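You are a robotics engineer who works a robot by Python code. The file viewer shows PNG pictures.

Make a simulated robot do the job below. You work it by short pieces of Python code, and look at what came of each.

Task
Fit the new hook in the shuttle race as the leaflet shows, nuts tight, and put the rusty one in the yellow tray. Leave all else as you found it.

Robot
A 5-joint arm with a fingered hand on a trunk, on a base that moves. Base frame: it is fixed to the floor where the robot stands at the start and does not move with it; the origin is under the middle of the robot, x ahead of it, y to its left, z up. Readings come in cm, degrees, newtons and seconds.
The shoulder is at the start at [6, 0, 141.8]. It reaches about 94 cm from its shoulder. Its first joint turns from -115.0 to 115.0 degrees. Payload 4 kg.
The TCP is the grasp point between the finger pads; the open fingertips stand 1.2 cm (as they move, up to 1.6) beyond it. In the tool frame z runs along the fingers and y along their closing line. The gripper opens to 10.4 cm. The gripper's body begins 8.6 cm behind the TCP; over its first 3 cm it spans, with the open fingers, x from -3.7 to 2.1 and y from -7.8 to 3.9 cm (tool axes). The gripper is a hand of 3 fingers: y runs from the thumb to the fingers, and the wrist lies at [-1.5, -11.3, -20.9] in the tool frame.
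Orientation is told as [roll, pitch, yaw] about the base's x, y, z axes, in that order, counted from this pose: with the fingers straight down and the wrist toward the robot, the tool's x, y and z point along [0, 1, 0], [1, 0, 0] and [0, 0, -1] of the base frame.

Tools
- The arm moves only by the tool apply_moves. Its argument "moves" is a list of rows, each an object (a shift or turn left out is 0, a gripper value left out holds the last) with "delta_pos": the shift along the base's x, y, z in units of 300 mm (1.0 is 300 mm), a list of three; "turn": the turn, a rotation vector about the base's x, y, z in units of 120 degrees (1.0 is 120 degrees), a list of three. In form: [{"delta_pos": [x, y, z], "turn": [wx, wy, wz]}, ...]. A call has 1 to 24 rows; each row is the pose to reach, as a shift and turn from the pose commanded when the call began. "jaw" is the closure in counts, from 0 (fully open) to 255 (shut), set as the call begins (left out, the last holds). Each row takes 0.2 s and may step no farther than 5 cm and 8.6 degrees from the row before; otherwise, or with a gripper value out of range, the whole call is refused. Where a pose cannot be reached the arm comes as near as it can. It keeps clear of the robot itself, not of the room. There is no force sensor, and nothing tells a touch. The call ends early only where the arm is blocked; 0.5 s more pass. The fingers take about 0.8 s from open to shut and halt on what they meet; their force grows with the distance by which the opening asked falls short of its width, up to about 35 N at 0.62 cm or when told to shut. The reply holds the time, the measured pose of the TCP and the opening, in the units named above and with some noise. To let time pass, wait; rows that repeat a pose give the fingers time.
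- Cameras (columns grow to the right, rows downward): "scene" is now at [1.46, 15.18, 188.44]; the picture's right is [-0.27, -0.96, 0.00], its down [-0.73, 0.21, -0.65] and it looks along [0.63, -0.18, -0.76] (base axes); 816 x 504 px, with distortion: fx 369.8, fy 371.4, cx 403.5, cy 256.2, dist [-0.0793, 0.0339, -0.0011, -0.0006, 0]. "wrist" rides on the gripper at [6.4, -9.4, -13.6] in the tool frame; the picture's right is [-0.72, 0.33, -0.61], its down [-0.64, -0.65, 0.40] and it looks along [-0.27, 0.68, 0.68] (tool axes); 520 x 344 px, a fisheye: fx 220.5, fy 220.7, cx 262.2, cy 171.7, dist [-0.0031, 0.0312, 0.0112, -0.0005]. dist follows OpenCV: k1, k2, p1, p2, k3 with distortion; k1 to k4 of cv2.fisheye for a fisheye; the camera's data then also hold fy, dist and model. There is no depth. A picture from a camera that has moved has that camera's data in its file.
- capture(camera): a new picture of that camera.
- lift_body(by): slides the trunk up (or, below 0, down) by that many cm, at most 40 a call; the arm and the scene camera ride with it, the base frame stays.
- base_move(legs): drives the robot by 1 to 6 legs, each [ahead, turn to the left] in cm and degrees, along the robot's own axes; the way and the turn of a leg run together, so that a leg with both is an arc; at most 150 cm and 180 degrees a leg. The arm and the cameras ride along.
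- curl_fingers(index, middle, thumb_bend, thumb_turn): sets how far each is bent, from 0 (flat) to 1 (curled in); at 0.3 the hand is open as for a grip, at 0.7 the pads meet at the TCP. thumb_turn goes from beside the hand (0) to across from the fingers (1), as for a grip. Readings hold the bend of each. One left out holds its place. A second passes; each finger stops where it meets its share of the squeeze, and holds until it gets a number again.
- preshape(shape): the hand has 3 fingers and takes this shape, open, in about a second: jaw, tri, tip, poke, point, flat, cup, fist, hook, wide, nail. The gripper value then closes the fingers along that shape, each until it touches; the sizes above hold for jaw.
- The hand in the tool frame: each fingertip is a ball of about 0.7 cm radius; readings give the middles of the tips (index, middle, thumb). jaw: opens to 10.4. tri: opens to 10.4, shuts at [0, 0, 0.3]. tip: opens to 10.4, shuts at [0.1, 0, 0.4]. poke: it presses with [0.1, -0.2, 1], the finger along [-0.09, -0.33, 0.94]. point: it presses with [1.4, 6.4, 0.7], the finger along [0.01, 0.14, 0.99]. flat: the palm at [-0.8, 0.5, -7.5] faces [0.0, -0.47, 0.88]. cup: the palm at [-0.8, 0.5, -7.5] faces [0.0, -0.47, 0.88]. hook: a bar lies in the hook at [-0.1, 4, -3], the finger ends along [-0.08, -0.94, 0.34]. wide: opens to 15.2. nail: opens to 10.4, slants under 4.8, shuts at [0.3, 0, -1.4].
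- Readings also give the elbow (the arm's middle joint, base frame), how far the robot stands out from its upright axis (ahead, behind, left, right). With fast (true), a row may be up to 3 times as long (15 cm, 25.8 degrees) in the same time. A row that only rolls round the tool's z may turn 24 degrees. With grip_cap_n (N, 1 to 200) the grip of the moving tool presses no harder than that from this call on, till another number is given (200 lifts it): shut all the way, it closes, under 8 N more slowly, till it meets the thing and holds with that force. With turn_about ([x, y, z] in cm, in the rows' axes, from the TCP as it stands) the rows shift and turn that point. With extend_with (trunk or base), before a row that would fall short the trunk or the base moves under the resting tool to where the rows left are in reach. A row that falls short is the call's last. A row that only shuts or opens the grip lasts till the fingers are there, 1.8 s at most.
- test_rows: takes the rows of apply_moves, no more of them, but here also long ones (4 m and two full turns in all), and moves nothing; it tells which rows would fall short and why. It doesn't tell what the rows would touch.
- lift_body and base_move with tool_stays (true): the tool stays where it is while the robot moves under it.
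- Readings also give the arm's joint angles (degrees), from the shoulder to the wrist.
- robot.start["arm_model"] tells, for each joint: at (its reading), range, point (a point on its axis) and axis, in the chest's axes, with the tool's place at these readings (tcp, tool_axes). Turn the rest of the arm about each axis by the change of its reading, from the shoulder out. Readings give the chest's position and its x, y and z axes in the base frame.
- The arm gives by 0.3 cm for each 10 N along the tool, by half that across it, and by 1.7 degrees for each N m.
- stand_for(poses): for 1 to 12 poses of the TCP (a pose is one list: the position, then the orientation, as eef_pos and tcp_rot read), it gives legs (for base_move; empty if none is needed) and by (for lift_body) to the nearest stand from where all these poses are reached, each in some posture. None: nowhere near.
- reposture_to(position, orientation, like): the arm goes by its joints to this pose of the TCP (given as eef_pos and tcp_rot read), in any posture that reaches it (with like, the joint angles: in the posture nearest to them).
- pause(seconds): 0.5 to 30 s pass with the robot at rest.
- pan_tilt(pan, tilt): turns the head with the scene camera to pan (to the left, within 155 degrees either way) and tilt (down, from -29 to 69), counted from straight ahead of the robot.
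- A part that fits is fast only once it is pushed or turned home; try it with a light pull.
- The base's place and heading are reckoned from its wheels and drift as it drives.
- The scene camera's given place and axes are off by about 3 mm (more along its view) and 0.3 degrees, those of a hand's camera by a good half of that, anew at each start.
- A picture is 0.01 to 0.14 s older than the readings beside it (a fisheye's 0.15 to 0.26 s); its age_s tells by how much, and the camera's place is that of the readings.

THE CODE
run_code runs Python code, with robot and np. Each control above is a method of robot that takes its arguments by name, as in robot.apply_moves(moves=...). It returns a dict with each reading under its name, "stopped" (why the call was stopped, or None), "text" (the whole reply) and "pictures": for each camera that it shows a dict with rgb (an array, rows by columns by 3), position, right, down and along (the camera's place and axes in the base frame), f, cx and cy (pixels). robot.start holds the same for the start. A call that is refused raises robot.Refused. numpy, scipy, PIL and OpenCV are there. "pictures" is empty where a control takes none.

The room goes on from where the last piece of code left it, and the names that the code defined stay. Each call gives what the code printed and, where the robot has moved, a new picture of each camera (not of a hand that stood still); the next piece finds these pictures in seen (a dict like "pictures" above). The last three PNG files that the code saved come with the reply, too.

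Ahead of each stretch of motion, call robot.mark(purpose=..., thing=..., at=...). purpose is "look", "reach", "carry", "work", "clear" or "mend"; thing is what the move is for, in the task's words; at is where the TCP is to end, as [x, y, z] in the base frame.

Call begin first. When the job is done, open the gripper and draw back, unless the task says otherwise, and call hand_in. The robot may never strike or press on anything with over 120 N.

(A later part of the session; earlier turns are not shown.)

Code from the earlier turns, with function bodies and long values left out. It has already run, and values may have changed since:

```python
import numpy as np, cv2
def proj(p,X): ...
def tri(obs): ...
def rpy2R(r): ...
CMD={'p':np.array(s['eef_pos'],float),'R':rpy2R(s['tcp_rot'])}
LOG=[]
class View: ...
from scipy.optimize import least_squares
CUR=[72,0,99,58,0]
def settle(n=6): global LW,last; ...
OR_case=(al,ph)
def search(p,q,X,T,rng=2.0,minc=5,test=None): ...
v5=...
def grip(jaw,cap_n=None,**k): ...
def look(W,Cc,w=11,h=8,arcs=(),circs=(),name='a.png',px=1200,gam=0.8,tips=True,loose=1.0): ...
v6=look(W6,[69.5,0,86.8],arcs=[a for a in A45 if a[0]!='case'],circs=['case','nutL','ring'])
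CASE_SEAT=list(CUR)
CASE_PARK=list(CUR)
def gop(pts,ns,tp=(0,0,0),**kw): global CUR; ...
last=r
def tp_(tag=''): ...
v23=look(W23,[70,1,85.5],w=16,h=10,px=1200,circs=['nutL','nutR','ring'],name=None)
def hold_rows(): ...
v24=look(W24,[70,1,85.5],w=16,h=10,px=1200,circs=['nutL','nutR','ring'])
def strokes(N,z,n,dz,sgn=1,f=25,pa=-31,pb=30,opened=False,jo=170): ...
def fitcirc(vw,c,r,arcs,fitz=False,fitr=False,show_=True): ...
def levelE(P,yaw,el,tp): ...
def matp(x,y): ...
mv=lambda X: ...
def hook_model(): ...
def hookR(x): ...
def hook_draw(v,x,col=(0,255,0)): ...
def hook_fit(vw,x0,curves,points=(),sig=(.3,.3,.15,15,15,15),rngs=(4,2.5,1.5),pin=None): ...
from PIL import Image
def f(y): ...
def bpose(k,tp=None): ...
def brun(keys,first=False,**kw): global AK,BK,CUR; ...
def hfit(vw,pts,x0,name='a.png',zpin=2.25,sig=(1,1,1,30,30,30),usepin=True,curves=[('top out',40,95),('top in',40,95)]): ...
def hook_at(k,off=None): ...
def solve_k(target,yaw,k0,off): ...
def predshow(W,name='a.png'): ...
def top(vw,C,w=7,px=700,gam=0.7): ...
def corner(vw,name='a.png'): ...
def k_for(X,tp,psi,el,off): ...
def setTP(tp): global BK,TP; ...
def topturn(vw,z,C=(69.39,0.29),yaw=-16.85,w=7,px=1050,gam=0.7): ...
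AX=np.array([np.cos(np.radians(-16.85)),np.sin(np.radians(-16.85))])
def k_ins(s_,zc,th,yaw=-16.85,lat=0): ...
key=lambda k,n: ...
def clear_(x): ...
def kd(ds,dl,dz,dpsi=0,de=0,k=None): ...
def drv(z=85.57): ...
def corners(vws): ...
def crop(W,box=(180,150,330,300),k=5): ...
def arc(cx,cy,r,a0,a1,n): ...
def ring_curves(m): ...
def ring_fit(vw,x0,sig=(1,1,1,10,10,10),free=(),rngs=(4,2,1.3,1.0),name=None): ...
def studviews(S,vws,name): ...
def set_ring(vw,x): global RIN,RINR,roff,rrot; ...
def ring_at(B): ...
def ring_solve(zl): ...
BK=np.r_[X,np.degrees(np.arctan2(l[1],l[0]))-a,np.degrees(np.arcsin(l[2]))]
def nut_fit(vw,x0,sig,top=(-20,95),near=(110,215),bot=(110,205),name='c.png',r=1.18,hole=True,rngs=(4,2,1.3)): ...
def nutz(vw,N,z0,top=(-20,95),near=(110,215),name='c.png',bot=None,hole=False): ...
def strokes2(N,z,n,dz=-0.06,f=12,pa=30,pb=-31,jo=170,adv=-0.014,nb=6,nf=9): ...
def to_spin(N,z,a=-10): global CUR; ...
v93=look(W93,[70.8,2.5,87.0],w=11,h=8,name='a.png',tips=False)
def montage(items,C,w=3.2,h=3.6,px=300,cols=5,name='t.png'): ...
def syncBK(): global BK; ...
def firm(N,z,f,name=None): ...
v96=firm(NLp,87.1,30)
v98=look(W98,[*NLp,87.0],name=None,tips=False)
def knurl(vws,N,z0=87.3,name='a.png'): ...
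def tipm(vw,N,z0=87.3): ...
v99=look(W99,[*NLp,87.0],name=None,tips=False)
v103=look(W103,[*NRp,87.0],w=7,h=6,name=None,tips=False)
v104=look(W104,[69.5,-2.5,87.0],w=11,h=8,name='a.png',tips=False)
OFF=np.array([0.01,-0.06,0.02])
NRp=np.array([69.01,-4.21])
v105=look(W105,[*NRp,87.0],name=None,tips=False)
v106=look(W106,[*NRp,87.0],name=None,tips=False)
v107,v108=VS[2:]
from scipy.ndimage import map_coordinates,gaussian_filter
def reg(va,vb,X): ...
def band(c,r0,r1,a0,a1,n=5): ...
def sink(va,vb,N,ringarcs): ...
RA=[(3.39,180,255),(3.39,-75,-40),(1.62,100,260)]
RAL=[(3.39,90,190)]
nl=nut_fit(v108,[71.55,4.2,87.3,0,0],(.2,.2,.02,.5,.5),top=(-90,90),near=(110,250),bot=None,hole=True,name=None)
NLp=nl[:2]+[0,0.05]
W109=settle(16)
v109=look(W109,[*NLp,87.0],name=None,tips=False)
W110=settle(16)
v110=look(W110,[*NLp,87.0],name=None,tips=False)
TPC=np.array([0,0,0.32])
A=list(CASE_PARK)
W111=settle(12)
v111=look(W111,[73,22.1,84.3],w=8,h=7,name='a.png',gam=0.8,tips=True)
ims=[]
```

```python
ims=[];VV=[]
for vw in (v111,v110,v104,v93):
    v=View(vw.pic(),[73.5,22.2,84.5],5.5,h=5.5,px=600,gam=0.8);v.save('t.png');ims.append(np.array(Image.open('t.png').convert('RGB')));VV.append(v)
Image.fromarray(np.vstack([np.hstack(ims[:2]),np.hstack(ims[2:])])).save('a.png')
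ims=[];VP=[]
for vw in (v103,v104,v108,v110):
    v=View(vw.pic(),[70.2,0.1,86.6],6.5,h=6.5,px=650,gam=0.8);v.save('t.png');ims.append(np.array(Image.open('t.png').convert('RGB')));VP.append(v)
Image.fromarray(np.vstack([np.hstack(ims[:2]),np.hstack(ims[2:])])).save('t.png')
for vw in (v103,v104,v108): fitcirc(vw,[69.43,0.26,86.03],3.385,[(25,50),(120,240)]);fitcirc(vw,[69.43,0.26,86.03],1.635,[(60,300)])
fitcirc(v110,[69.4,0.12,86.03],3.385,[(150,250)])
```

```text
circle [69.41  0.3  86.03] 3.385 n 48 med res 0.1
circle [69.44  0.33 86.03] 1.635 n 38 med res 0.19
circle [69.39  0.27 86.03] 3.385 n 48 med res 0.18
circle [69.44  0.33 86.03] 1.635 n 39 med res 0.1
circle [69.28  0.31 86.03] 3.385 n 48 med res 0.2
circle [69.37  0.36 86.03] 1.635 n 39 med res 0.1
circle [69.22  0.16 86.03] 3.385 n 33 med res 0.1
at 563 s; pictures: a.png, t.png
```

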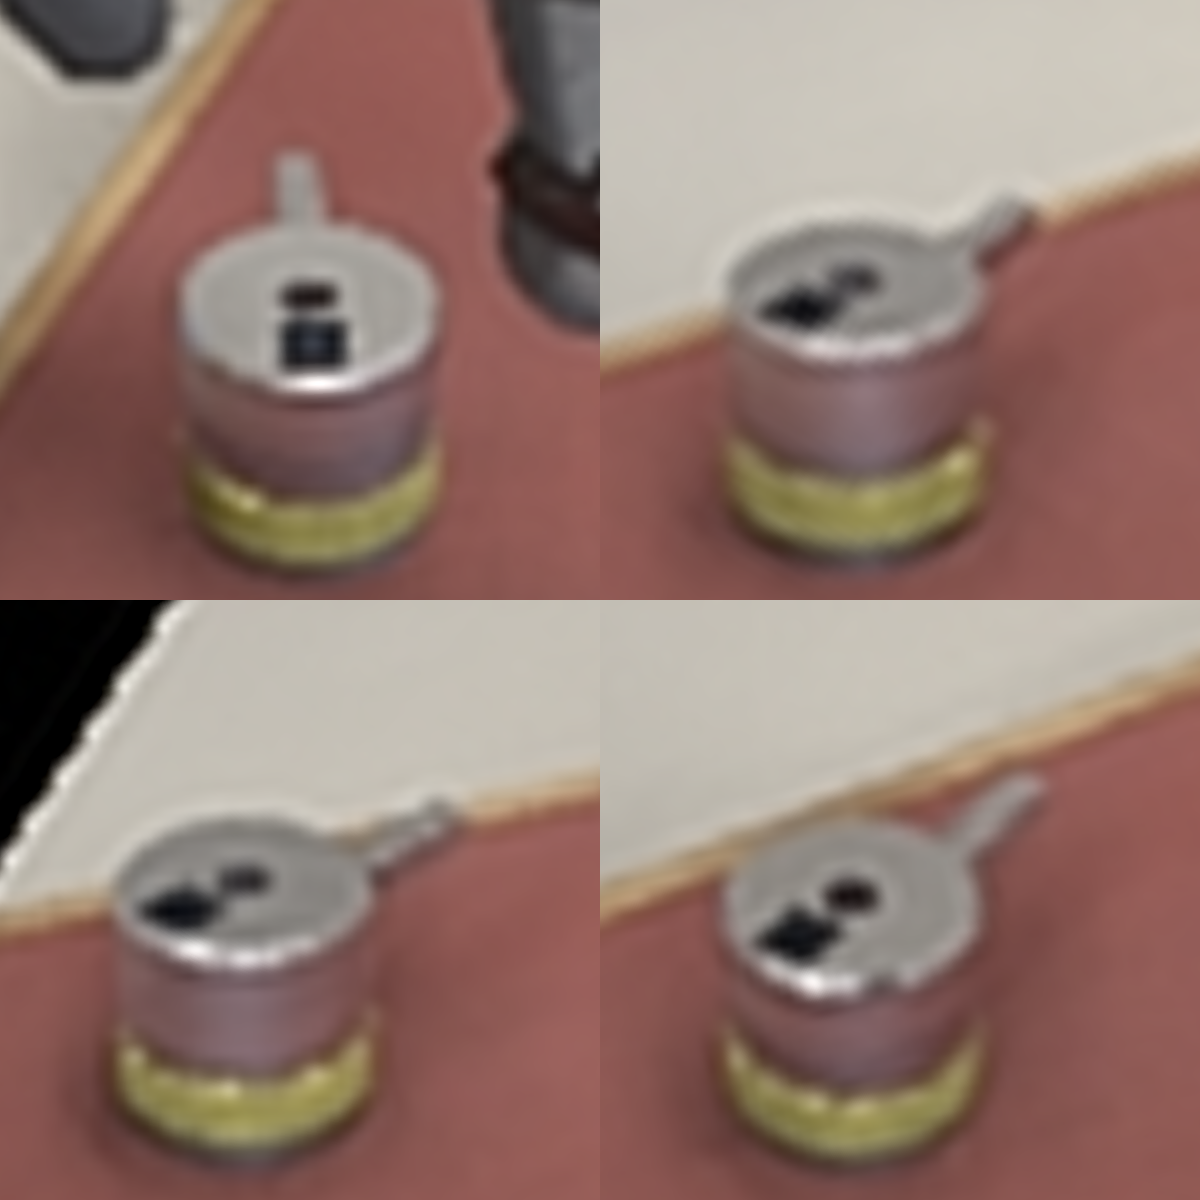

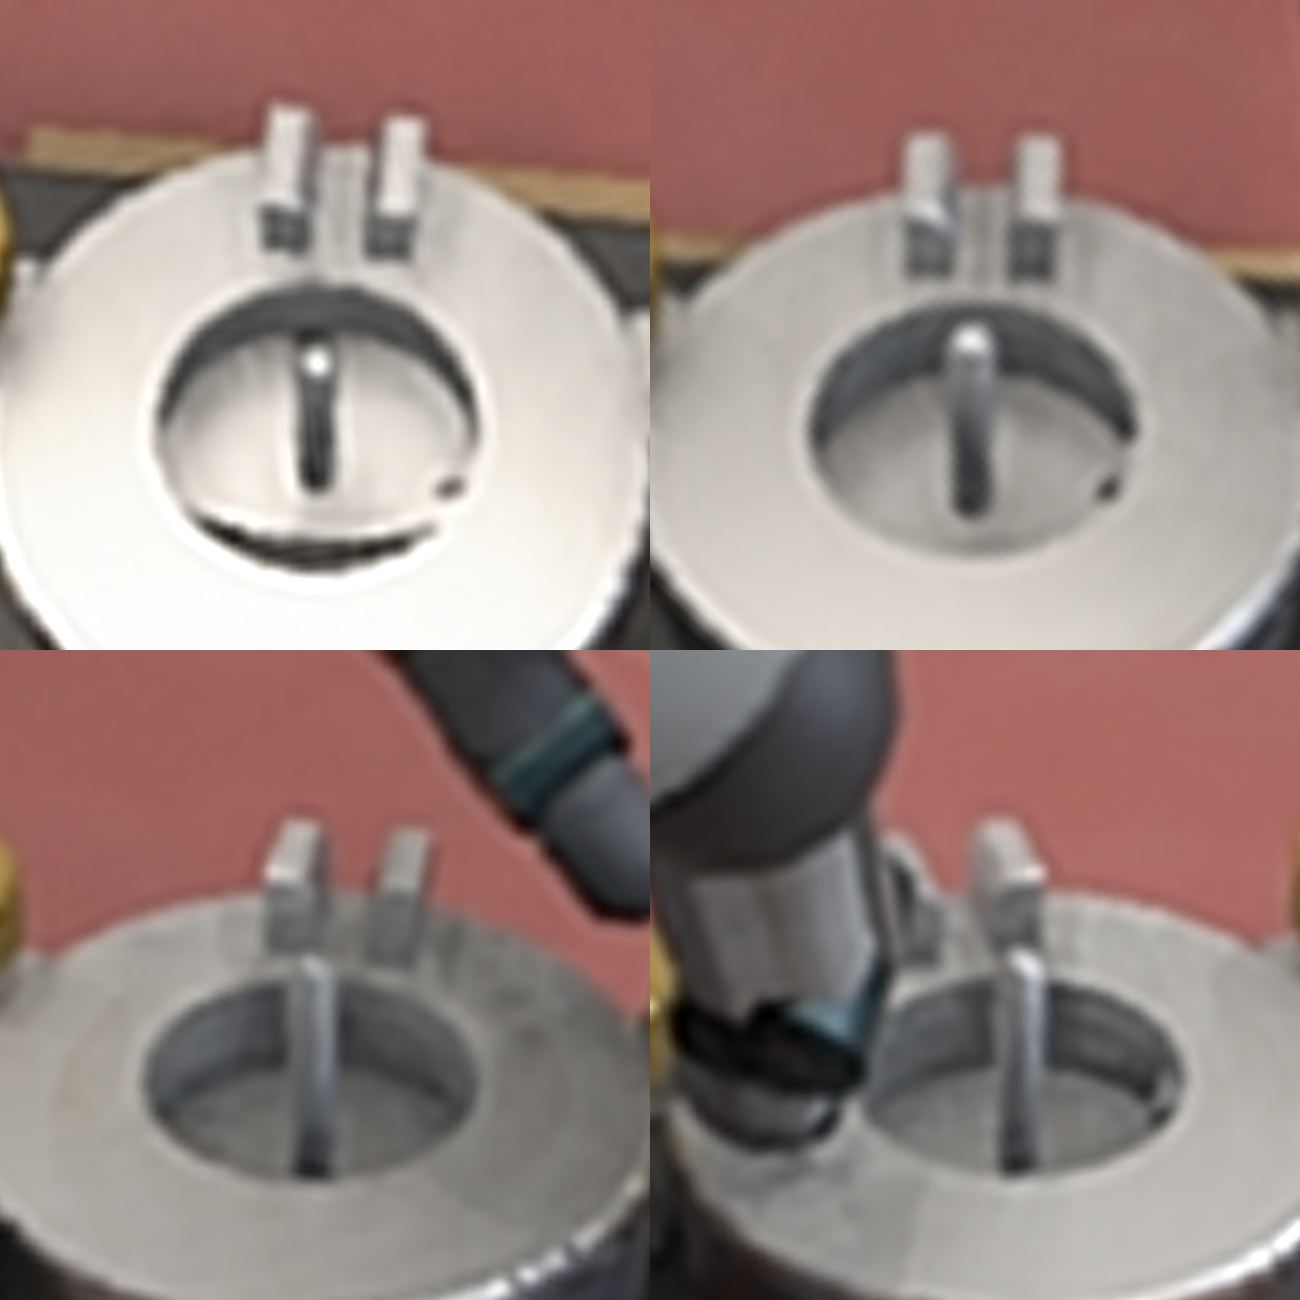

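```python
print(CUR if 'CUR' in globals() else None)
hole=tri([(vw.p if hasattr(vw,'p') else None, None) for vw in []]) if False else None
print([k for k in VV[0].__dict__])
```

```text
[73.0, 22.05, 86.9, np.float64(43.92887145428072), np.float64(-38.53118846770074)]
['p', 'C', 'k', 'W', 'H', 'r', 'd', 'im']
at 563 s; pictures: none, as the robot has not moved
```

```python
print([m for m in dir(VV[0]) if not m.startswith('_')])
v=VV[0];print(v.C,v.k,v.W,v.H,v.r,v.d,type(v.p))
holes=[(307,297),(253,280),(243,280),(252,296)];horns=[(294,152),(420,203),(450,207),(432,178)]
import inspect
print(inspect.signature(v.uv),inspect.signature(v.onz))
for v,h,t in zip(VV,holes,horns):
    print(v.p['position'].round(1), v.onz(*h,84.93) if True else None, v.onz(*t,84.93))
```

```text
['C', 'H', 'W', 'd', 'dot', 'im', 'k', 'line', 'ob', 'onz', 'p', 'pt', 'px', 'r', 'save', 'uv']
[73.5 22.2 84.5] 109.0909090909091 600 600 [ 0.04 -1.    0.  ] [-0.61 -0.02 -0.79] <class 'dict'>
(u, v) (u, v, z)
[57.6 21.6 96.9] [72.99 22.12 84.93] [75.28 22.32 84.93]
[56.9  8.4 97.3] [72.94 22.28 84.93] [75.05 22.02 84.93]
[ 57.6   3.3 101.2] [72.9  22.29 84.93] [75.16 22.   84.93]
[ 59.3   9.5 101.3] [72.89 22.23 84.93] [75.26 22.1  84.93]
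at 563 s; pictures: none, as the robot has not moved
```

```python
H_,e=tri([(v.p,v.uv(*h)) for v,h in zip(VV,holes)]);print(H_,e)
T_,e=tri([(v.p,v.uv(*h)) for v,h in zip(VV,horns)]);print(T_,e)
print('yaw',np.degrees(np.arctan2(*(T_-H_)[:2][::-1])),np.linalg.norm((T_-H_)[:2]))
ims=[]
for v in VV:
    v.save('t.png');ims.append(np.array(Image.open('t.png').convert('RGB')))
Image.fromarray(np.vstack([np.hstack(ims[:2]),np.hstack(ims[2:])])).save('a.png')
v111.v.save('b.png')
```

```text
[72.76 22.11 85.09] [array([-0.2, -0. ]), array([0.1, 0. ]), array([-0., -0.]), array([-0., -0.])]
[75.49 22.32 84.68] [array([-0.9,  0.1]), array([0.4, 0. ]), array([ 0.2, -0.3]), array([-0.2, -0.1])]
yaw 4.393697079177639 2.7425742012521273
at 563 s; pictures: t.png, a.png, b.png
```

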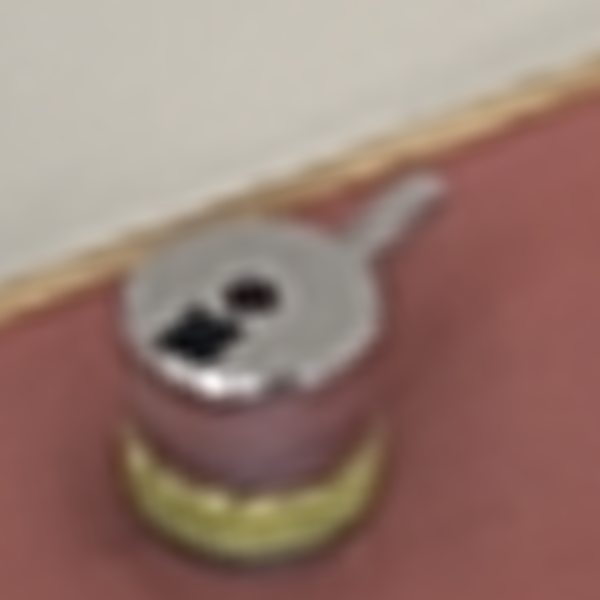

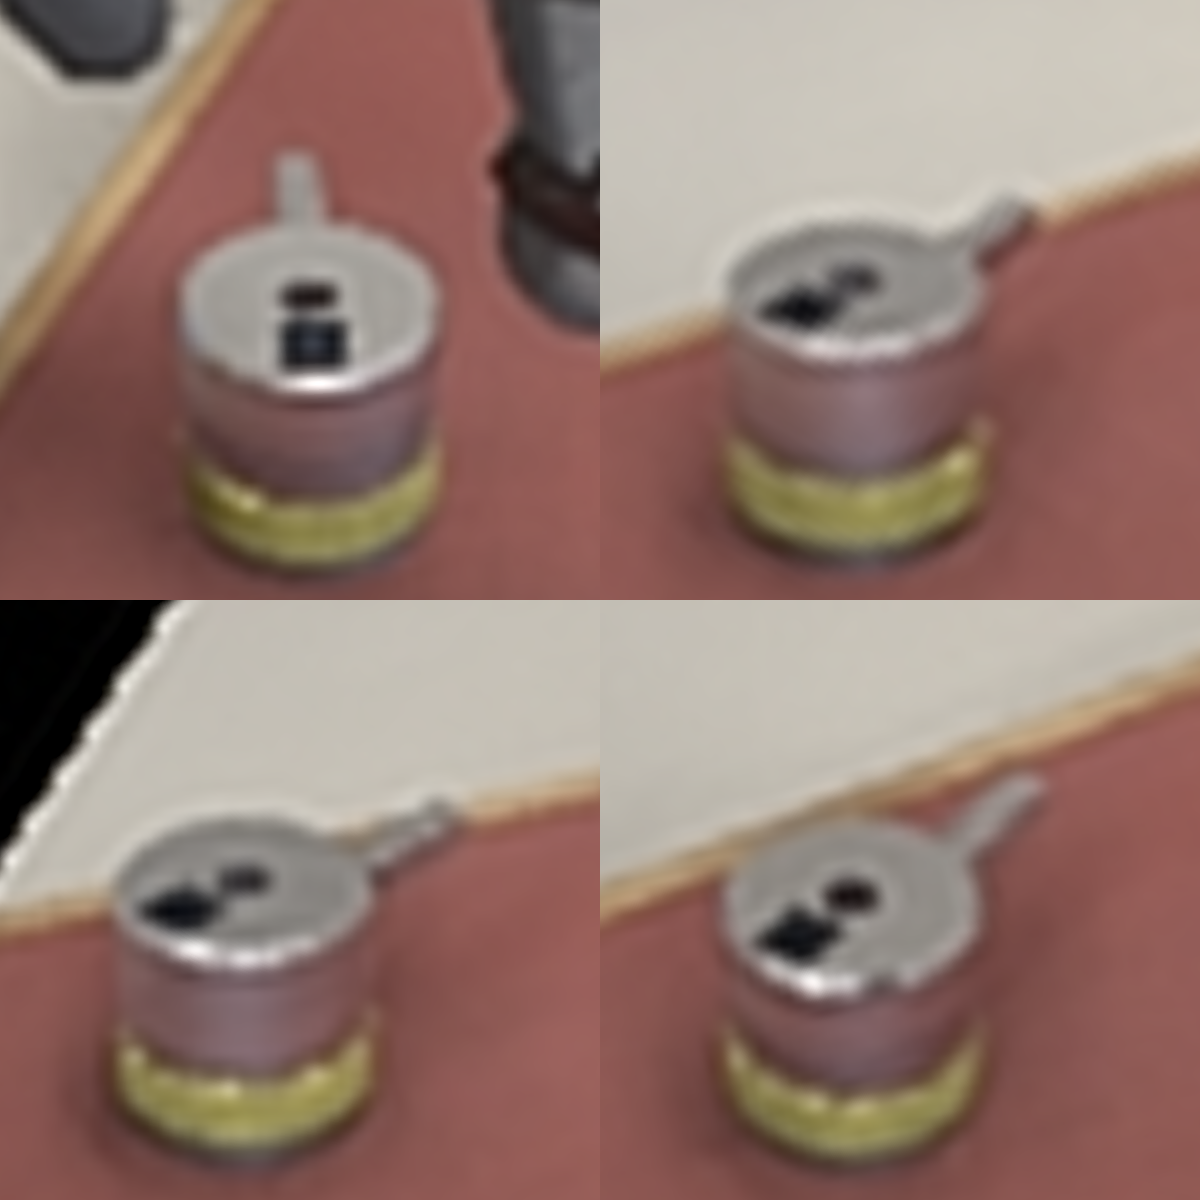

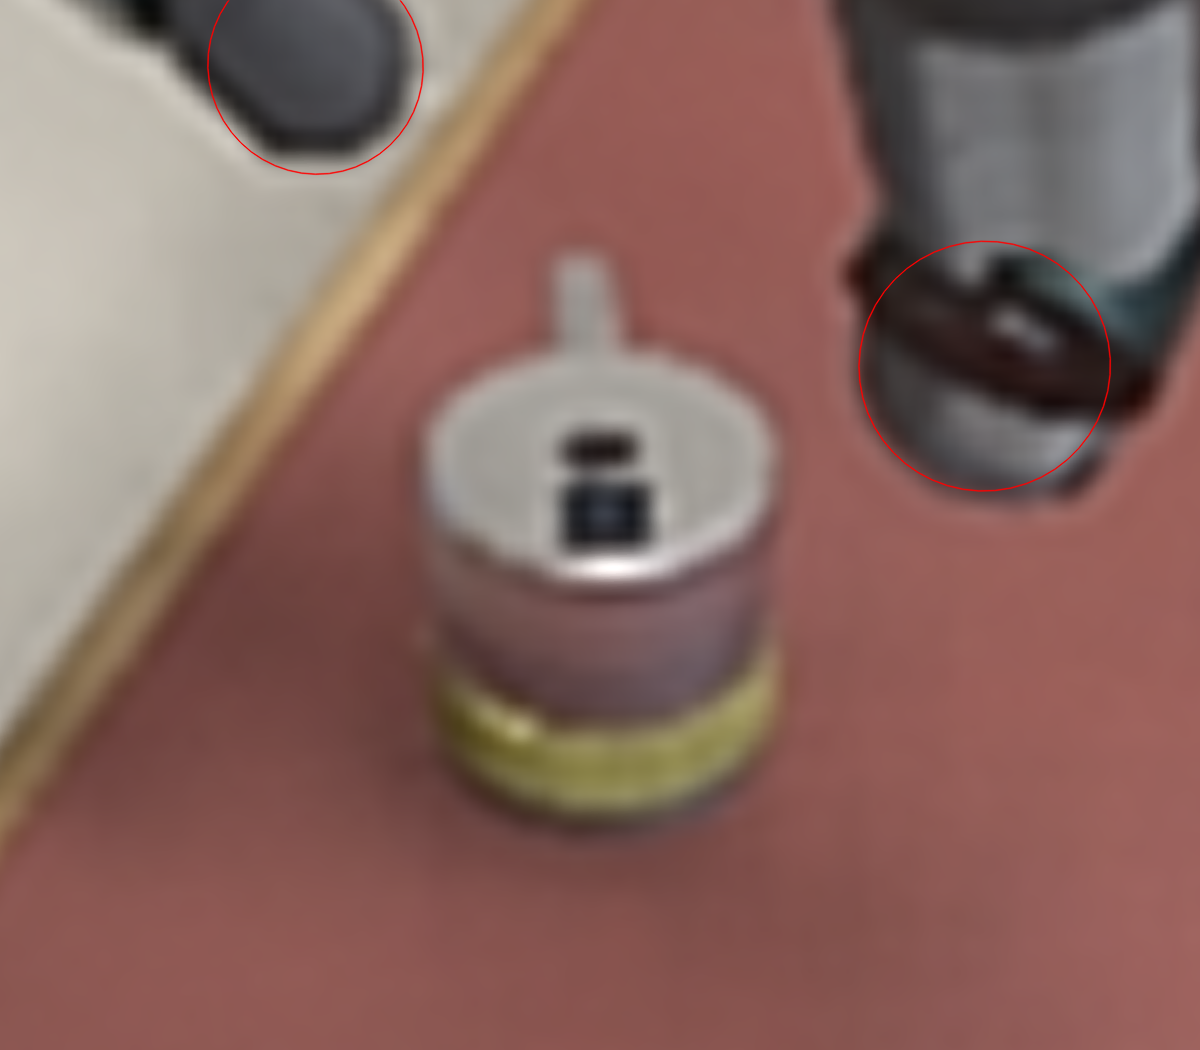

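```python
def case_fit(vw,x0,sig,top=(-160,160),name='c.png',r=1.18,rngs=(4,2,1.3),bot=(115,245),H=2.2,hornyaw=None,sides=True):
    q=vw.cam();x=np.array(x0,float);az=np.degrees(np.arctan2(x[1]-q['position'][1],x[0]-q['position'][0]))
    cs=[]
    for a in top: cs.append(arc(0,0,r,az+a[0],az+a[1],12))
    if bot:
        X,T=arc(0,0,r,az+bot[0],az+bot[1],14);cs.append((X-[0,0,H],T))
    if sides:
        for sg in (sides if isinstance(sides,(list,tuple)) else (1,-1)):
            a=np.radians(az+sg*93);zs=np.linspace(-0.3,-1.9,10)
            cs.append((np.c_[np.full(10,r*np.cos(a)),np.full(10,r*np.sin(a)),zs],np.tile([0,0,1.],(10,1))))
    RR=lambda y:hookR(np.r_[y,0])
    for rng in rngs:
        R=RR(x);E=[search(vw.p,q,X@R.T+x[:3],T@R.T,rng,minc=3) for X,T in cs]
        def f(y):
            R=RR(y);o=[((np.atleast_2d(proj(q,X[i]@R.T+y[:3]))-uv)*nn).sum(1)/0.3 for (X,T),(i,uv,nn) in zip(cs,E) if len(i)]
            return np.concatenate(o+[(y-x0)/np.array(sig)])
        o=least_squares(f,x,loss='soft_l1');x=o.x
    R=RR(x);P,Rt=vw.tool();print('case',x.round(3).tolist(),'+-',np.sqrt(np.diag(np.linalg.pinv(o.jac.T@o.jac))).round(2).tolist(),'bottom',x[:3]-H*R[:,2],'top in tool',Rt.T@(x[:3]-P))
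    if name:
        v=View(vw.pic(),x[:3]-[0,0,1],6,h=6,px=900,gam=0.8)
        for X,T in cs: v.line(X@R.T+x[:3])
        v.dot(x[:3]);v.save(name)
    return x
xc=case_fit(v111,[72.95,22.1,84.93,0,0],[.3,.3,.03,.01,.01],top=[(20,100),(-100,-20)],bot=None)
P,R=v111.tool();print(P+R@TPC, np.array(last['fingertips']))
print(OR_case, CASE_PARK, CASE_SEAT)
```

```text
case [73.433, 22.119, 84.567, 0.0, 0.0] +- [0.12, 0.01, 0.09, 0.01, 0.01] bottom [73.43 22.12 82.37] top in tool [0.73 0.46 2.62]
[72.89 21.96 86.96] [[ 0.01  2.62  0.41]
 [-0.76 -0.34 -4.82]
 [ 0.03 -2.67  0.28]]
(np.float64(43.92887145428072), np.float64(-38.53118846770074)) [73, 22, np.float64(84.9952437169899), np.float64(43.92887145428072), np.float64(-38.53118846770074)] [np.float64(69.33690563648048), np.float64(0.3362375876385535), np.float64(87.0952437169899), np.float64(43.92887145428072), np.float64(-38.53118846770074)]
at 563 s; pictures: c.png
```

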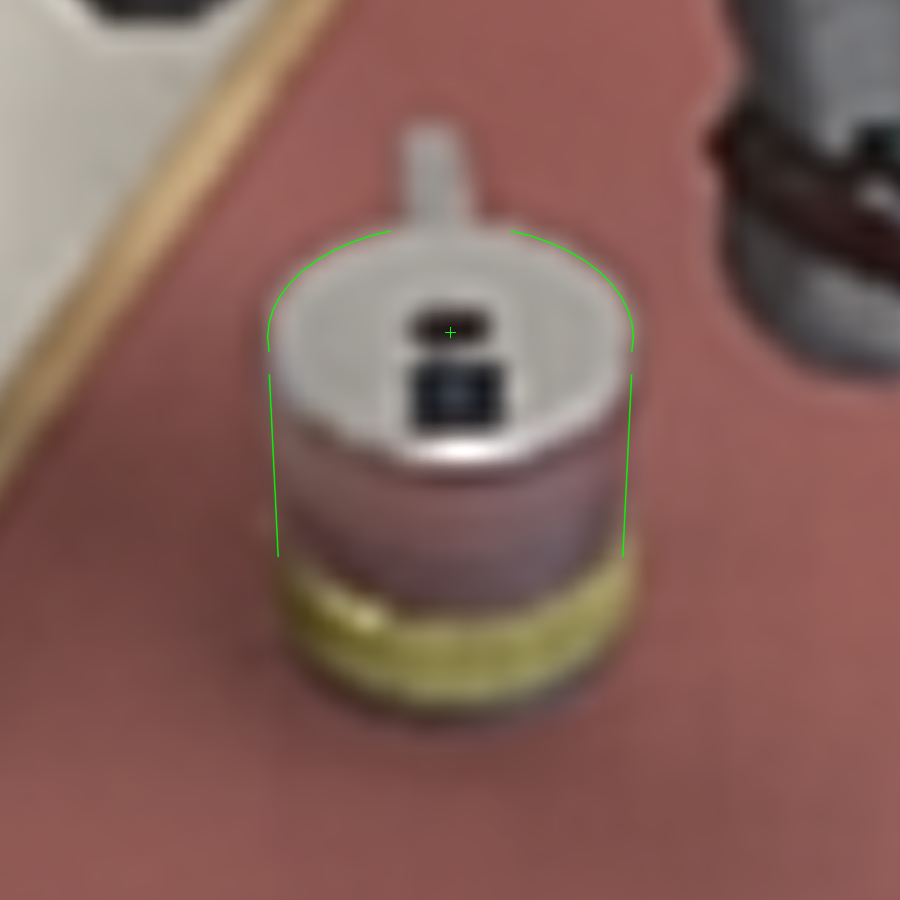

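```python
def case_multi(vws,x0,sig,rngs=(3,2,1.3)):
    x=np.array(x0,float) # x,y,z,r,rb,zb
    def curves(y,q):
        az=np.degrees(np.arctan2(x0[1]-q['position'][1],x0[0]-q['position'][0]));out=[]
        ha=4.5
        for a0,a1 in ((ha+22,az+95),(az-95,ha-22)):
            if a1-a0>15:
                X,T=arc(0,0,y[3],a0,a1,12);out.append((X+y[:3],T))
        X,T=arc(0,0,y[4],az+100,az+260,16);out.append((X+[y[0],y[1],y[5]],T))
        return out
    for rng in rngs:
        E=[[search(vw.p,vw.cam(),X,T,rng,minc=3) for X,T in curves(x,vw.cam())] for vw in vws]
        def f(y):
            o=[]
            for vw,Ev in zip(vws,E):
                q=vw.cam()
                for (X,T),(i,uv,nn) in zip(curves(y,q),Ev):
                    if len(i): o.append(((np.atleast_2d(proj(q,X[i]))-uv)*nn).sum(1)/0.3)
            return np.concatenate(o+[(y-x0)/np.array(sig)])
        o=least_squares(f,x,loss='soft_l1');x=o.x
    print(x.round(3).tolist(),np.sqrt(np.diag(np.linalg.pinv(o.jac.T@o.jac))).round(3).tolist())
    ims=[]
    for vw in vws:
        v=View(vw.pic(),x[:3]-[0,0,1],5,h=5,px=600,gam=0.8)
        for X,T in curves(x,vw.cam()): v.line(X)
        v.dot(x[:3]);v.save('t.png');ims.append(np.array(Image.open('t.png').convert('RGB')))
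    Image.fromarray(np.vstack([np.hstack(ims[:2]),np.hstack(ims[2:])])).save('a.png')
    return x
xc=case_multi([v111,v110,v104,v93],np.array([72.95,22.12,84.95,1.13,1.18,82.85]),[.3,.3,.3,.1,.1,.3])
```

```text
[72.735, 22.095, 85.096, 1.119, 1.134, 83.027] [0.011, 0.008, 0.014, 0.007, 0.013, 0.017]
at 563 s; pictures: t.png, a.png
```

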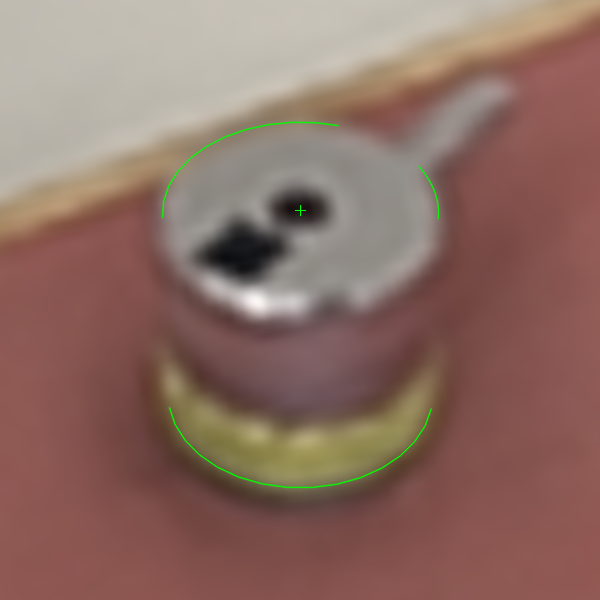

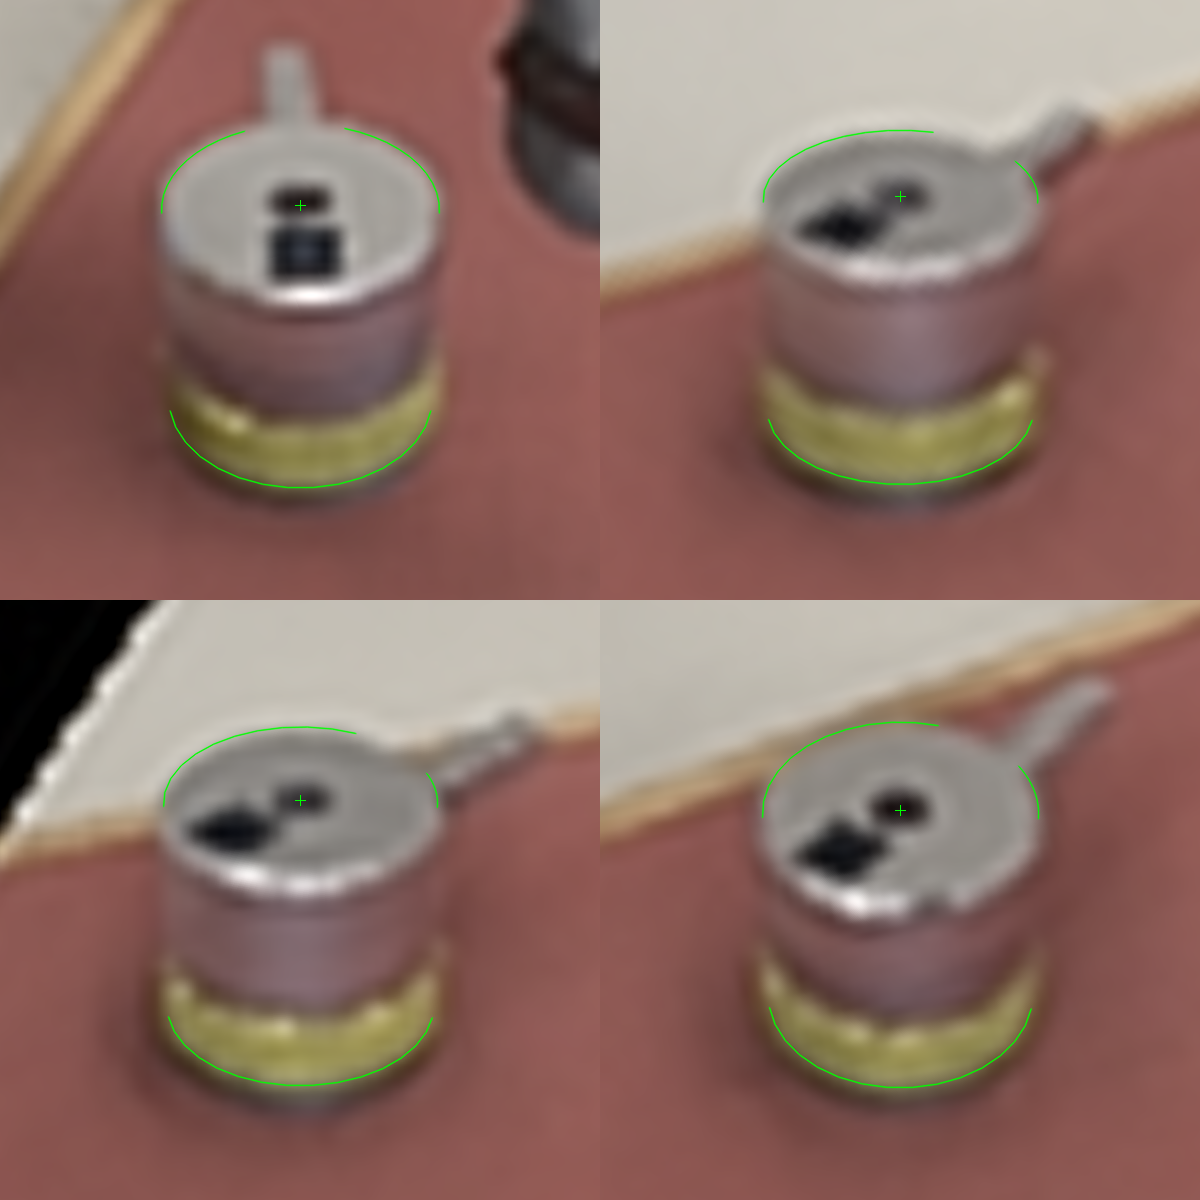

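```python
for i,(r,p,R,w) in enumerate(LOG[:16]):
    print(i,round(r['time'],1) if 'time' in r else None,(p+R@TPC).round(2),'err',(np.array(r['eef_pos'])-p).round(2),r['opening'],r['fingertips'][0],r['fingertips'][2])
ims=[]
for vw in (v5,v6):
    v=View(vw.pic(),[69.35,0.3,86.5],7,h=7,px=700,gam=0.8);v.dot([69.35,0.3,87.17]);v.save('t.png');ims.append(np.array(Image.open('t.png').convert('RGB')))
    print(vw.tool()[0]+vw.tool()[1]@TPC)
Image.fromarray(np.hstack(ims)).save('a.png')
```

```text
Traceback (most recent call last):
  File "code186", line 1, in <module>
    for i,(r,p,R,w) in enumerate(LOG[:16]):
          ^^^^^^^^^
ValueError: too many values to unpack (expected 4)
at 563 s; pictures: none, as the robot has not moved
```

```python
for i,e in enumerate(LOG[:18]):
    r=e[0]
    try:
        p,R=e[1],e[2]
        print(i,len(e),(p+R@TPC).round(2),'err',(np.array(r['eef_pos'])-p).round(2),r['opening'],r['fingertips'][0],r['fingertips'][2])
    except Exception as ex: print(i,type(e),len(e),ex)
ims=[]
for vw in (v5,v6):
    v=View(vw.pic(),[69.35,0.3,86.5],7,h=7,px=700,gam=0.8);v.dot([69.35,0.3,87.17]);v.save('t.png');ims.append(np.array(Image.open('t.png').convert('RGB')))
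    print(vw.tool()[0]+vw.tool()[1]@TPC)
Image.fromarray(np.hstack(ims)).save('a.png')
```

```text
Traceback (most recent call last):
  File "code187", line 2, in <module>
    r=e[0]
      ~^^^
KeyError: 0
at 563 s; pictures: none, as the robot has not moved
```

```python
for i,e in enumerate(LOG[:22]):
    r=e if isinstance(e,dict) else e[0]
    R=rpy2R(r['tcp_rot']);print(i,r.get('time_s',r.get('time')),(np.array(r['eef_pos'])+R@TPC).round(2),'' if isinstance(e,dict) else (e[1]+e[2]@TPC).round(2),r['opening'],r['fingertips'][0],r['fingertips'][2])
ims=[]
for vw in (v5,v6):
    v=View(vw.pic(),[69.35,0.3,86.5],7,h=7,px=700,gam=0.8);v.dot([69.35,0.3,87.17]);v.save('t.png');ims.append(np.array(Image.open('t.png').convert('RGB')))
    print(vw.tool()[0]+vw.tool()[1]@TPC)
Image.fromarray(np.hstack(ims)).save('a.png')
```

```text
0 3.5 [ 72.06  -0.05 120.7 ]  10.37 [0.56, 5.79, 0.32] [-0.05, -5.93, 0.21]
1 12.2 [69.61 -0.28 91.71]  3.61 [-0.05, 2.56, 0.43] [0.01, -2.56, 0.33]
2 14.2 [69.73 -0.15 89.38]  3.61 [-0.05, 2.56, 0.43] [0.01, -2.56, 0.33]
3 15.9 [69.64  0.27 87.15] [69.69  0.34 86.73] 3.36 [-0.03, 2.31, 0.32] [-0.04, -2.43, 0.27]
4 17.0 [69.62  0.2  87.03] [69.69  0.34 87.06] 3.14 [0.02, 2.3, 0.4] [-0.04, -2.43, 0.27]
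5 18.4 [69.21  0.24 87.24] [69.34  0.34 87.1 ] 3.58 [0.05, 2.23, 0.27] [-0.05, -2.46, 0.32]
6 19.3 [69.3   0.31 87.18] [69.34  0.34 87.1 ] 1.36 [-0.01, 1.58, 0.48] [-0.02, -1.74, 0.25]
7 21.7 [69.13  0.29 90.7 ] [69.34  0.34 90.6 ] 1.86 [-0.01, 1.52, 0.42] [0.01, -1.68, 0.22]
8 28.7 [72.97 22.02 85.52] [73.  22.  85.4] 1.86 [-0.01, 1.52, 0.42] [0.1, -1.69, 0.2]
9 29.9 [72.88 21.92 85.15] [73. 22. 85.] 1.89 [-0.01, 1.52, 0.42] [-0.02, -1.73, 0.18]
10 31.9 [72.87 21.92 85.12] [73. 22. 85.] 3.75 [-0.09, 2.48, 0.39] [-0.06, -2.58, 0.31]
11 37.4 [70.08  1.86 92.16] [70.21  1.86 92.  ] 3.75 [-0.09, 2.48, 0.39] [-0.06, -2.58, 0.31]
12 43.4 [70.19  1.78 89.45] [70.22  1.82 89.46] 2.31 [0.52, 0.03, -0.03] [4.3, 0.08, -0.63]
13 46.4 [70.36  1.87 86.67] [70.38  1.98 86.61] 3.19 [0.57, 0.0, -0.05] [5.25, 0.12, -1.12]
14 58.2 [72.02  6.49 86.65] [72.11  6.43 86.66] 2.13 [0.69, 0.48, -0.1] [4.31, 0.2, -0.96]
15 63.2 [70.34  1.57 86.81] [70.29  1.6  86.76] 3.04 [0.66, -0.01, -0.01] [4.97, 0.14, -1.17]
16 64.2 [70.35  1.93 86.7 ] [70.36  2.01 86.67] 3.05 [0.66, -0.01, -0.01] [4.97, 0.14, -1.17]
17 69.2 [72.06  6.5  86.92] [72.09  6.47 86.79] 2.12 [0.72, 0.04, -0.09] [4.2, 0.06, -0.79]
18 73.3 [70.26  1.63 86.82] [70.28  1.67 86.84] 3.09 [0.5, 0.0, 0.04] [4.96, 0.08, -1.07]
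19 74.3 [70.29  1.58 90.5 ] [70.28  1.67 90.49] 3.11 [0.5, 0.0, 0.04] [4.96, 0.08, -1.07]
20 76.3 [71.45  4.2  90.29] [71.44  4.22 90.19] 3.21 [-0.01, 2.47, 0.42] [0.03, -2.58, 0.31]
21 78.1 [71.32  4.07 87.07] [71.41  4.11 87.08] 3.21 [-0.01, 2.47, 0.42] [0.03, -2.58, 0.31]
[69.6   0.22 87.11]
[69.23  0.22 87.12]
at 563 s; pictures: t.png, a.png
```

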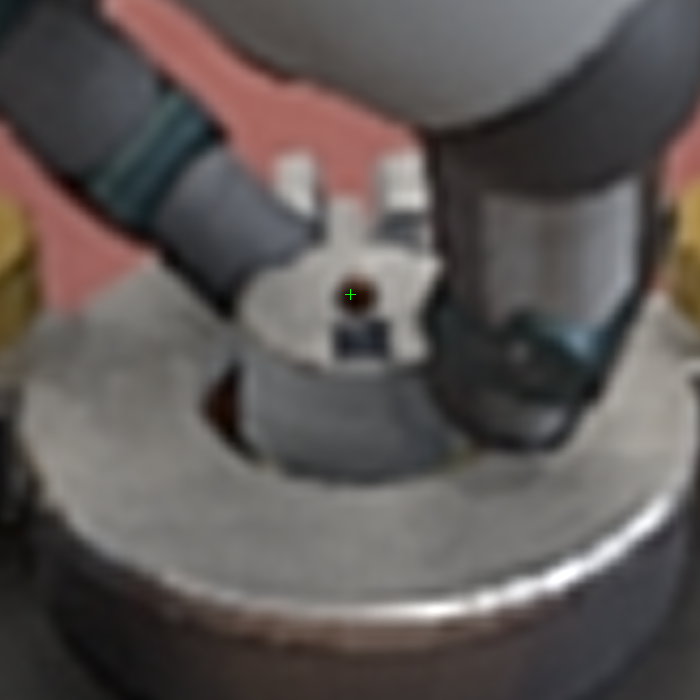

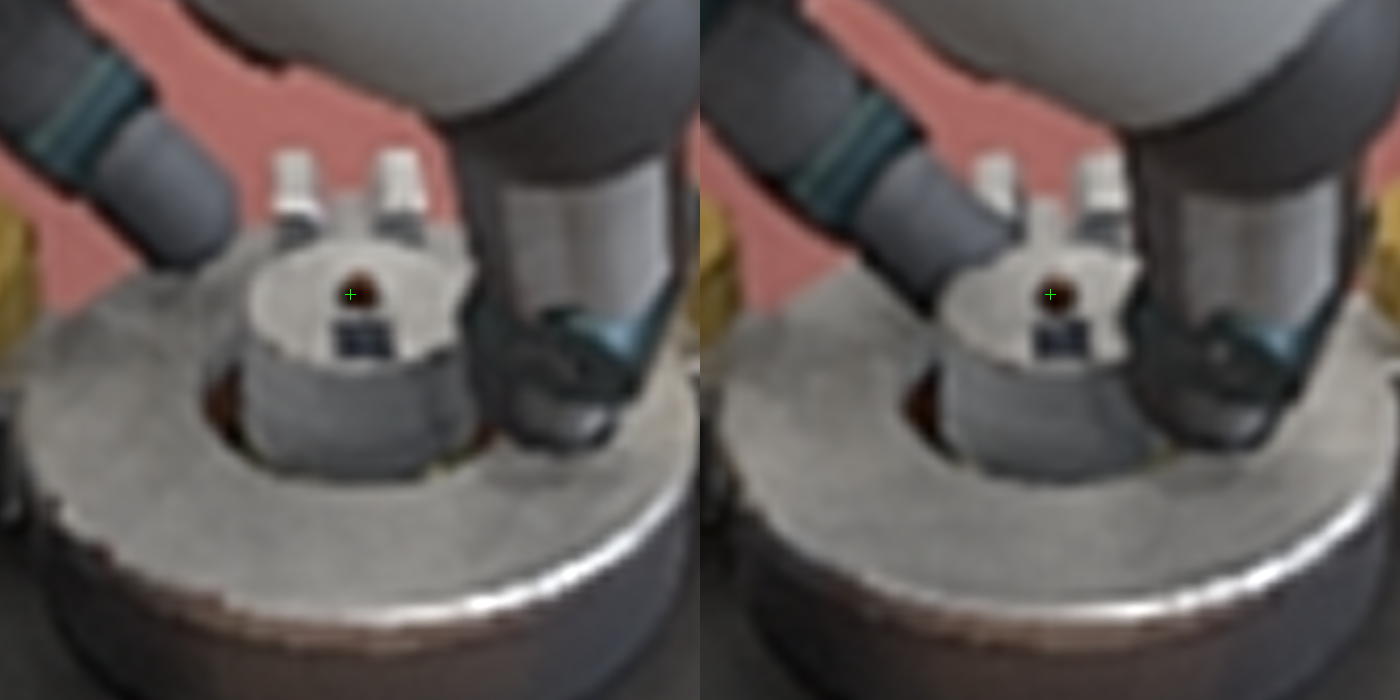

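```python
BK[4]=0;setTP(TPC);syncBK();print(BK,CMD['R'].round(3))
d=np.array([-0.01,1.52,0.42])-np.array([0.0,-1.70,0.2]);print((CMD['R']@d).round(3))
# wanted cmd point
pc=np.array([72.87,22.05,84.86])
robot.mark(purpose='reach',thing='bobbin case',at=[72.9,22.0,85.1])
r=brun([(*[pc[:2]+OFF[:2]],pc[2]+OFF[2],BK[3],3.0,5)],quiet=True)
W112=settle(6);v112=look(W112,[73.2,22.1,84.6],w=7,h=6,name='a.png',px=1100);P,R=v112.tool();print(P+R@TPC,[(P+R@t).round(2) for t in np.array(last['fingertips'])[[0,2]]]);tp_()
```

```text
check [-0. -0. -0.]
[73.01 21.99 86.92 30.9  -0.  ] [[-0.71  0.61  0.34]
 [ 0.55  0.79 -0.27]
 [-0.43 -0.   -0.9 ]]
[ 2.06  2.48 -0.19]
tool [72.69 21.99 85.07] [-28.59  -2.37  53.49] d [ 0.02 -0.11 -0.04 -0.02  0.01  0.  ] off cmd [-0.05 -0.14 -0.07] rms 0.16
[72.82 21.9  84.79] [array([74.41, 23.99, 84.82]), array([71.19, 19.79, 84.7 ])]
 open 3.99 [[0.01, 2.62, 0.41], [0.03, -2.67, 0.28]] pos err [0.01 0.02 0.01] rot err [-0.16  0.18 -0.15]
at 565 s; pictures: scene, wrist, a.png
```

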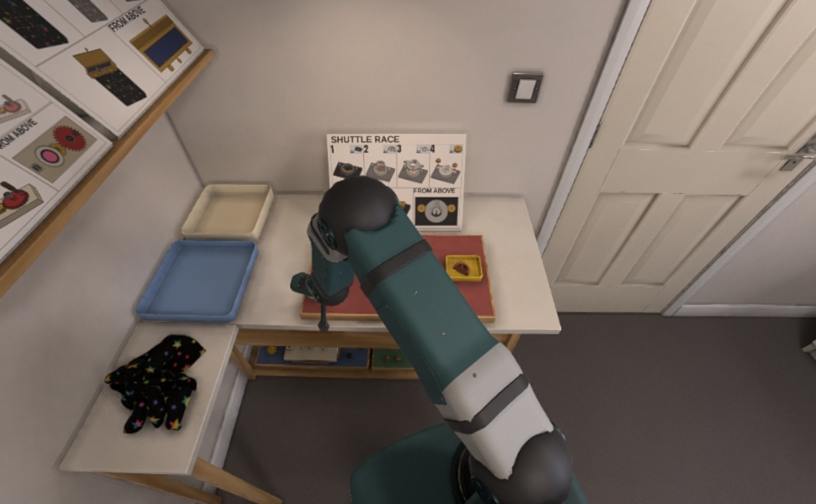

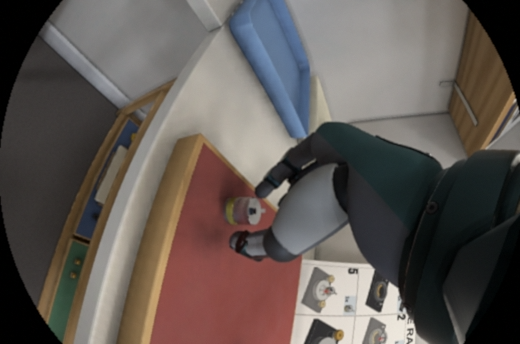

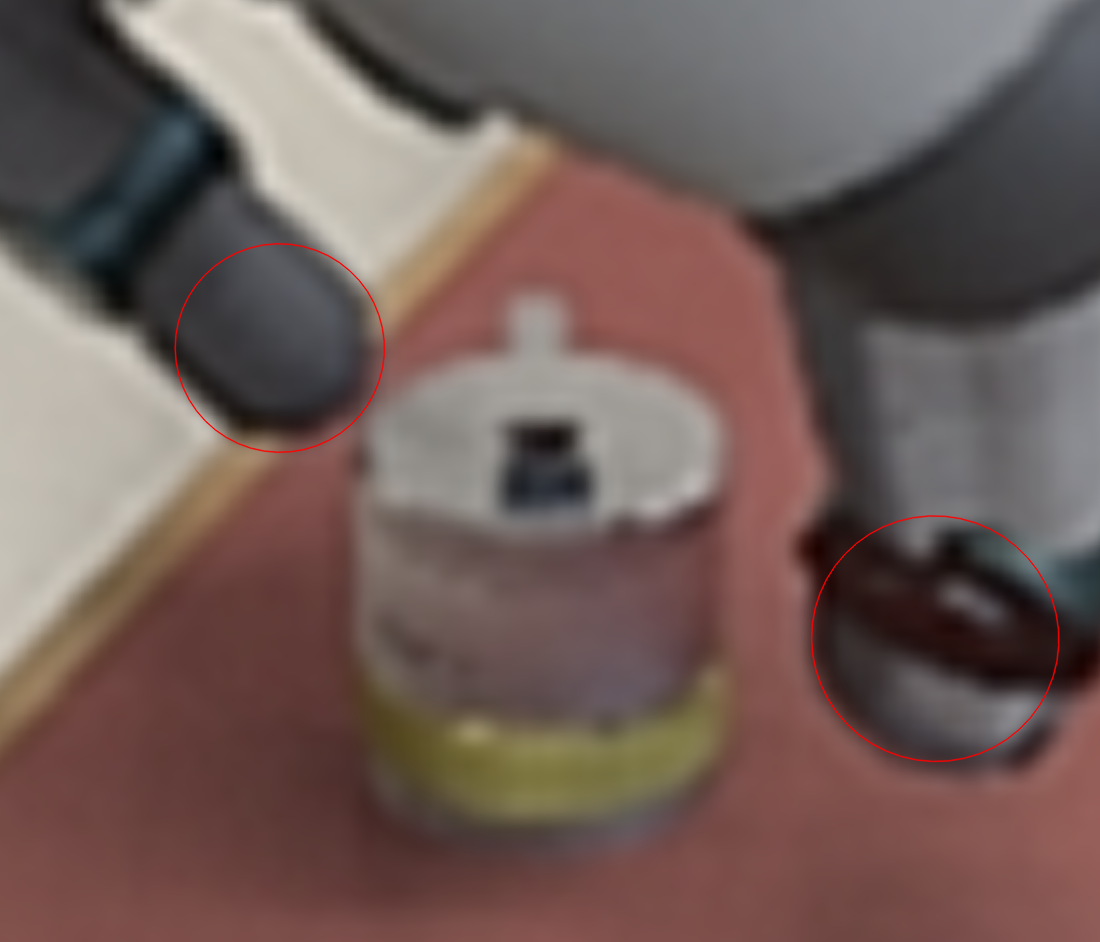

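```python
robot.mark(purpose='reach',thing='bobbin case',at=list(CMD['p'].round(1)))
r=grip(255,8,quiet=True);tp_()
W113=settle(6);v113=look(W113,[73.2,22.1,84.6],w=7,h=6,name='a.png',px=1100);P,R=v113.tool();print(P+R@TPC,[(P+R@t).round(2) for t in np.array(last['fingertips'])[[0,2]]]);tp_()
```

```text
open 1.9 [[0.1, 1.34, 0.44], [0.05, -1.74, 0.33]] pos err [0.01 0.01 0.01] rot err [-0.08  0.12 -0.05]
tool [72.69 21.96 85.08] [-28.58  -2.47  53.57] d [ 0.03 -0.12 -0.04 -0.02  0.01 -0.01] off cmd [-0.04 -0.17 -0.06] rms 0.14
[72.82 21.88 84.8 ] [array([73.63, 23.  , 84.74]), array([71.76, 20.45, 84.82])]
 open 1.69 [[0.07, 1.37, 0.42], [-0.04, -1.78, 0.24]] pos err [0.01 0.01 0.03] rot err [0.   0.06 0.05]
at 567 s; pictures: scene, wrist, a.png
```

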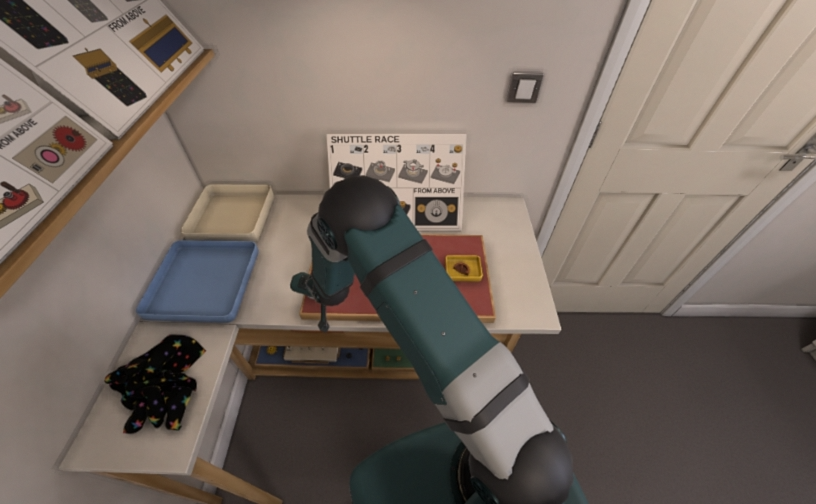

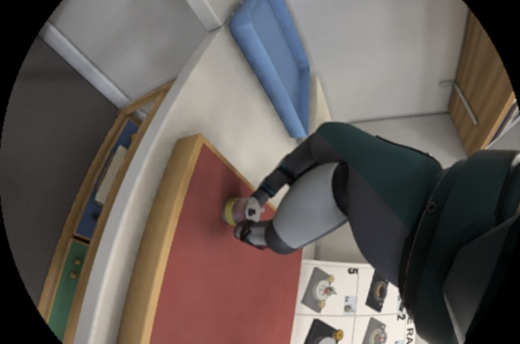

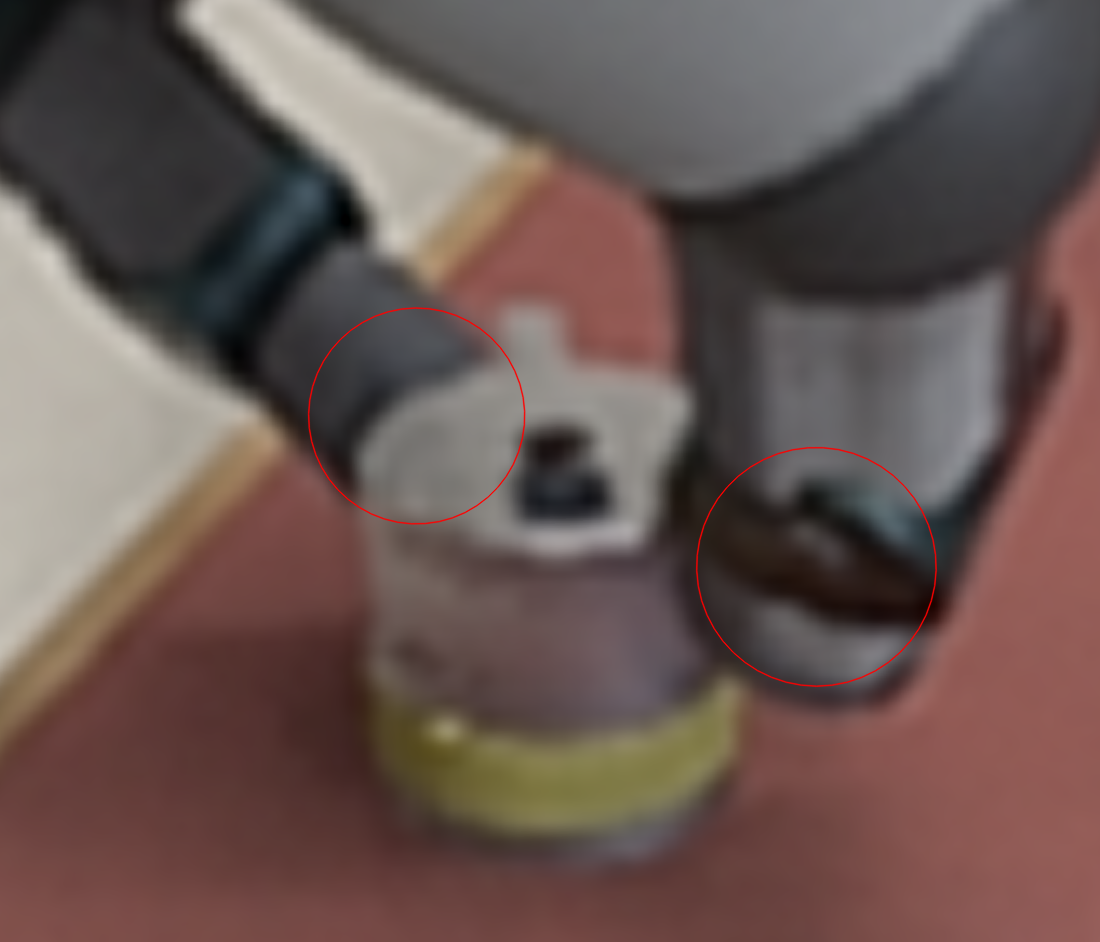

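```python
for vw,h,t in ((v112,(540,437),(537,296)),(v113,(553,443),(530,308))):
    a=vw.v.onz(*h,85.0);b=vw.v.onz(*t,84.6);print(a,b,np.degrees(np.arctan2(*(b-a)[:2][::-1])),np.linalg.norm((b-a)[:2]))
print(np.degrees(np.arctan2(AX[1],AX[0])))
ims=[]
for vw in (v110,v104):
    v=View(vw.pic(),[69.9,0.0,86.5],8,h=7,px=800,gam=0.8);v.save('t.png');ims.append(np.array(Image.open('t.png').convert('RGB')))
Image.fromarray(np.hstack(ims)).save('a.png')
```

```text
[72.91 22.15 85.  ] [75.75 22.34 84.6 ] 3.964354858100173 2.8440623940687284
[72.84 22.06 85.  ] [75.55 22.39 84.6 ] 6.913006626003176 2.732912932511125
-16.85
at 567 s; pictures: t.png, a.png
```

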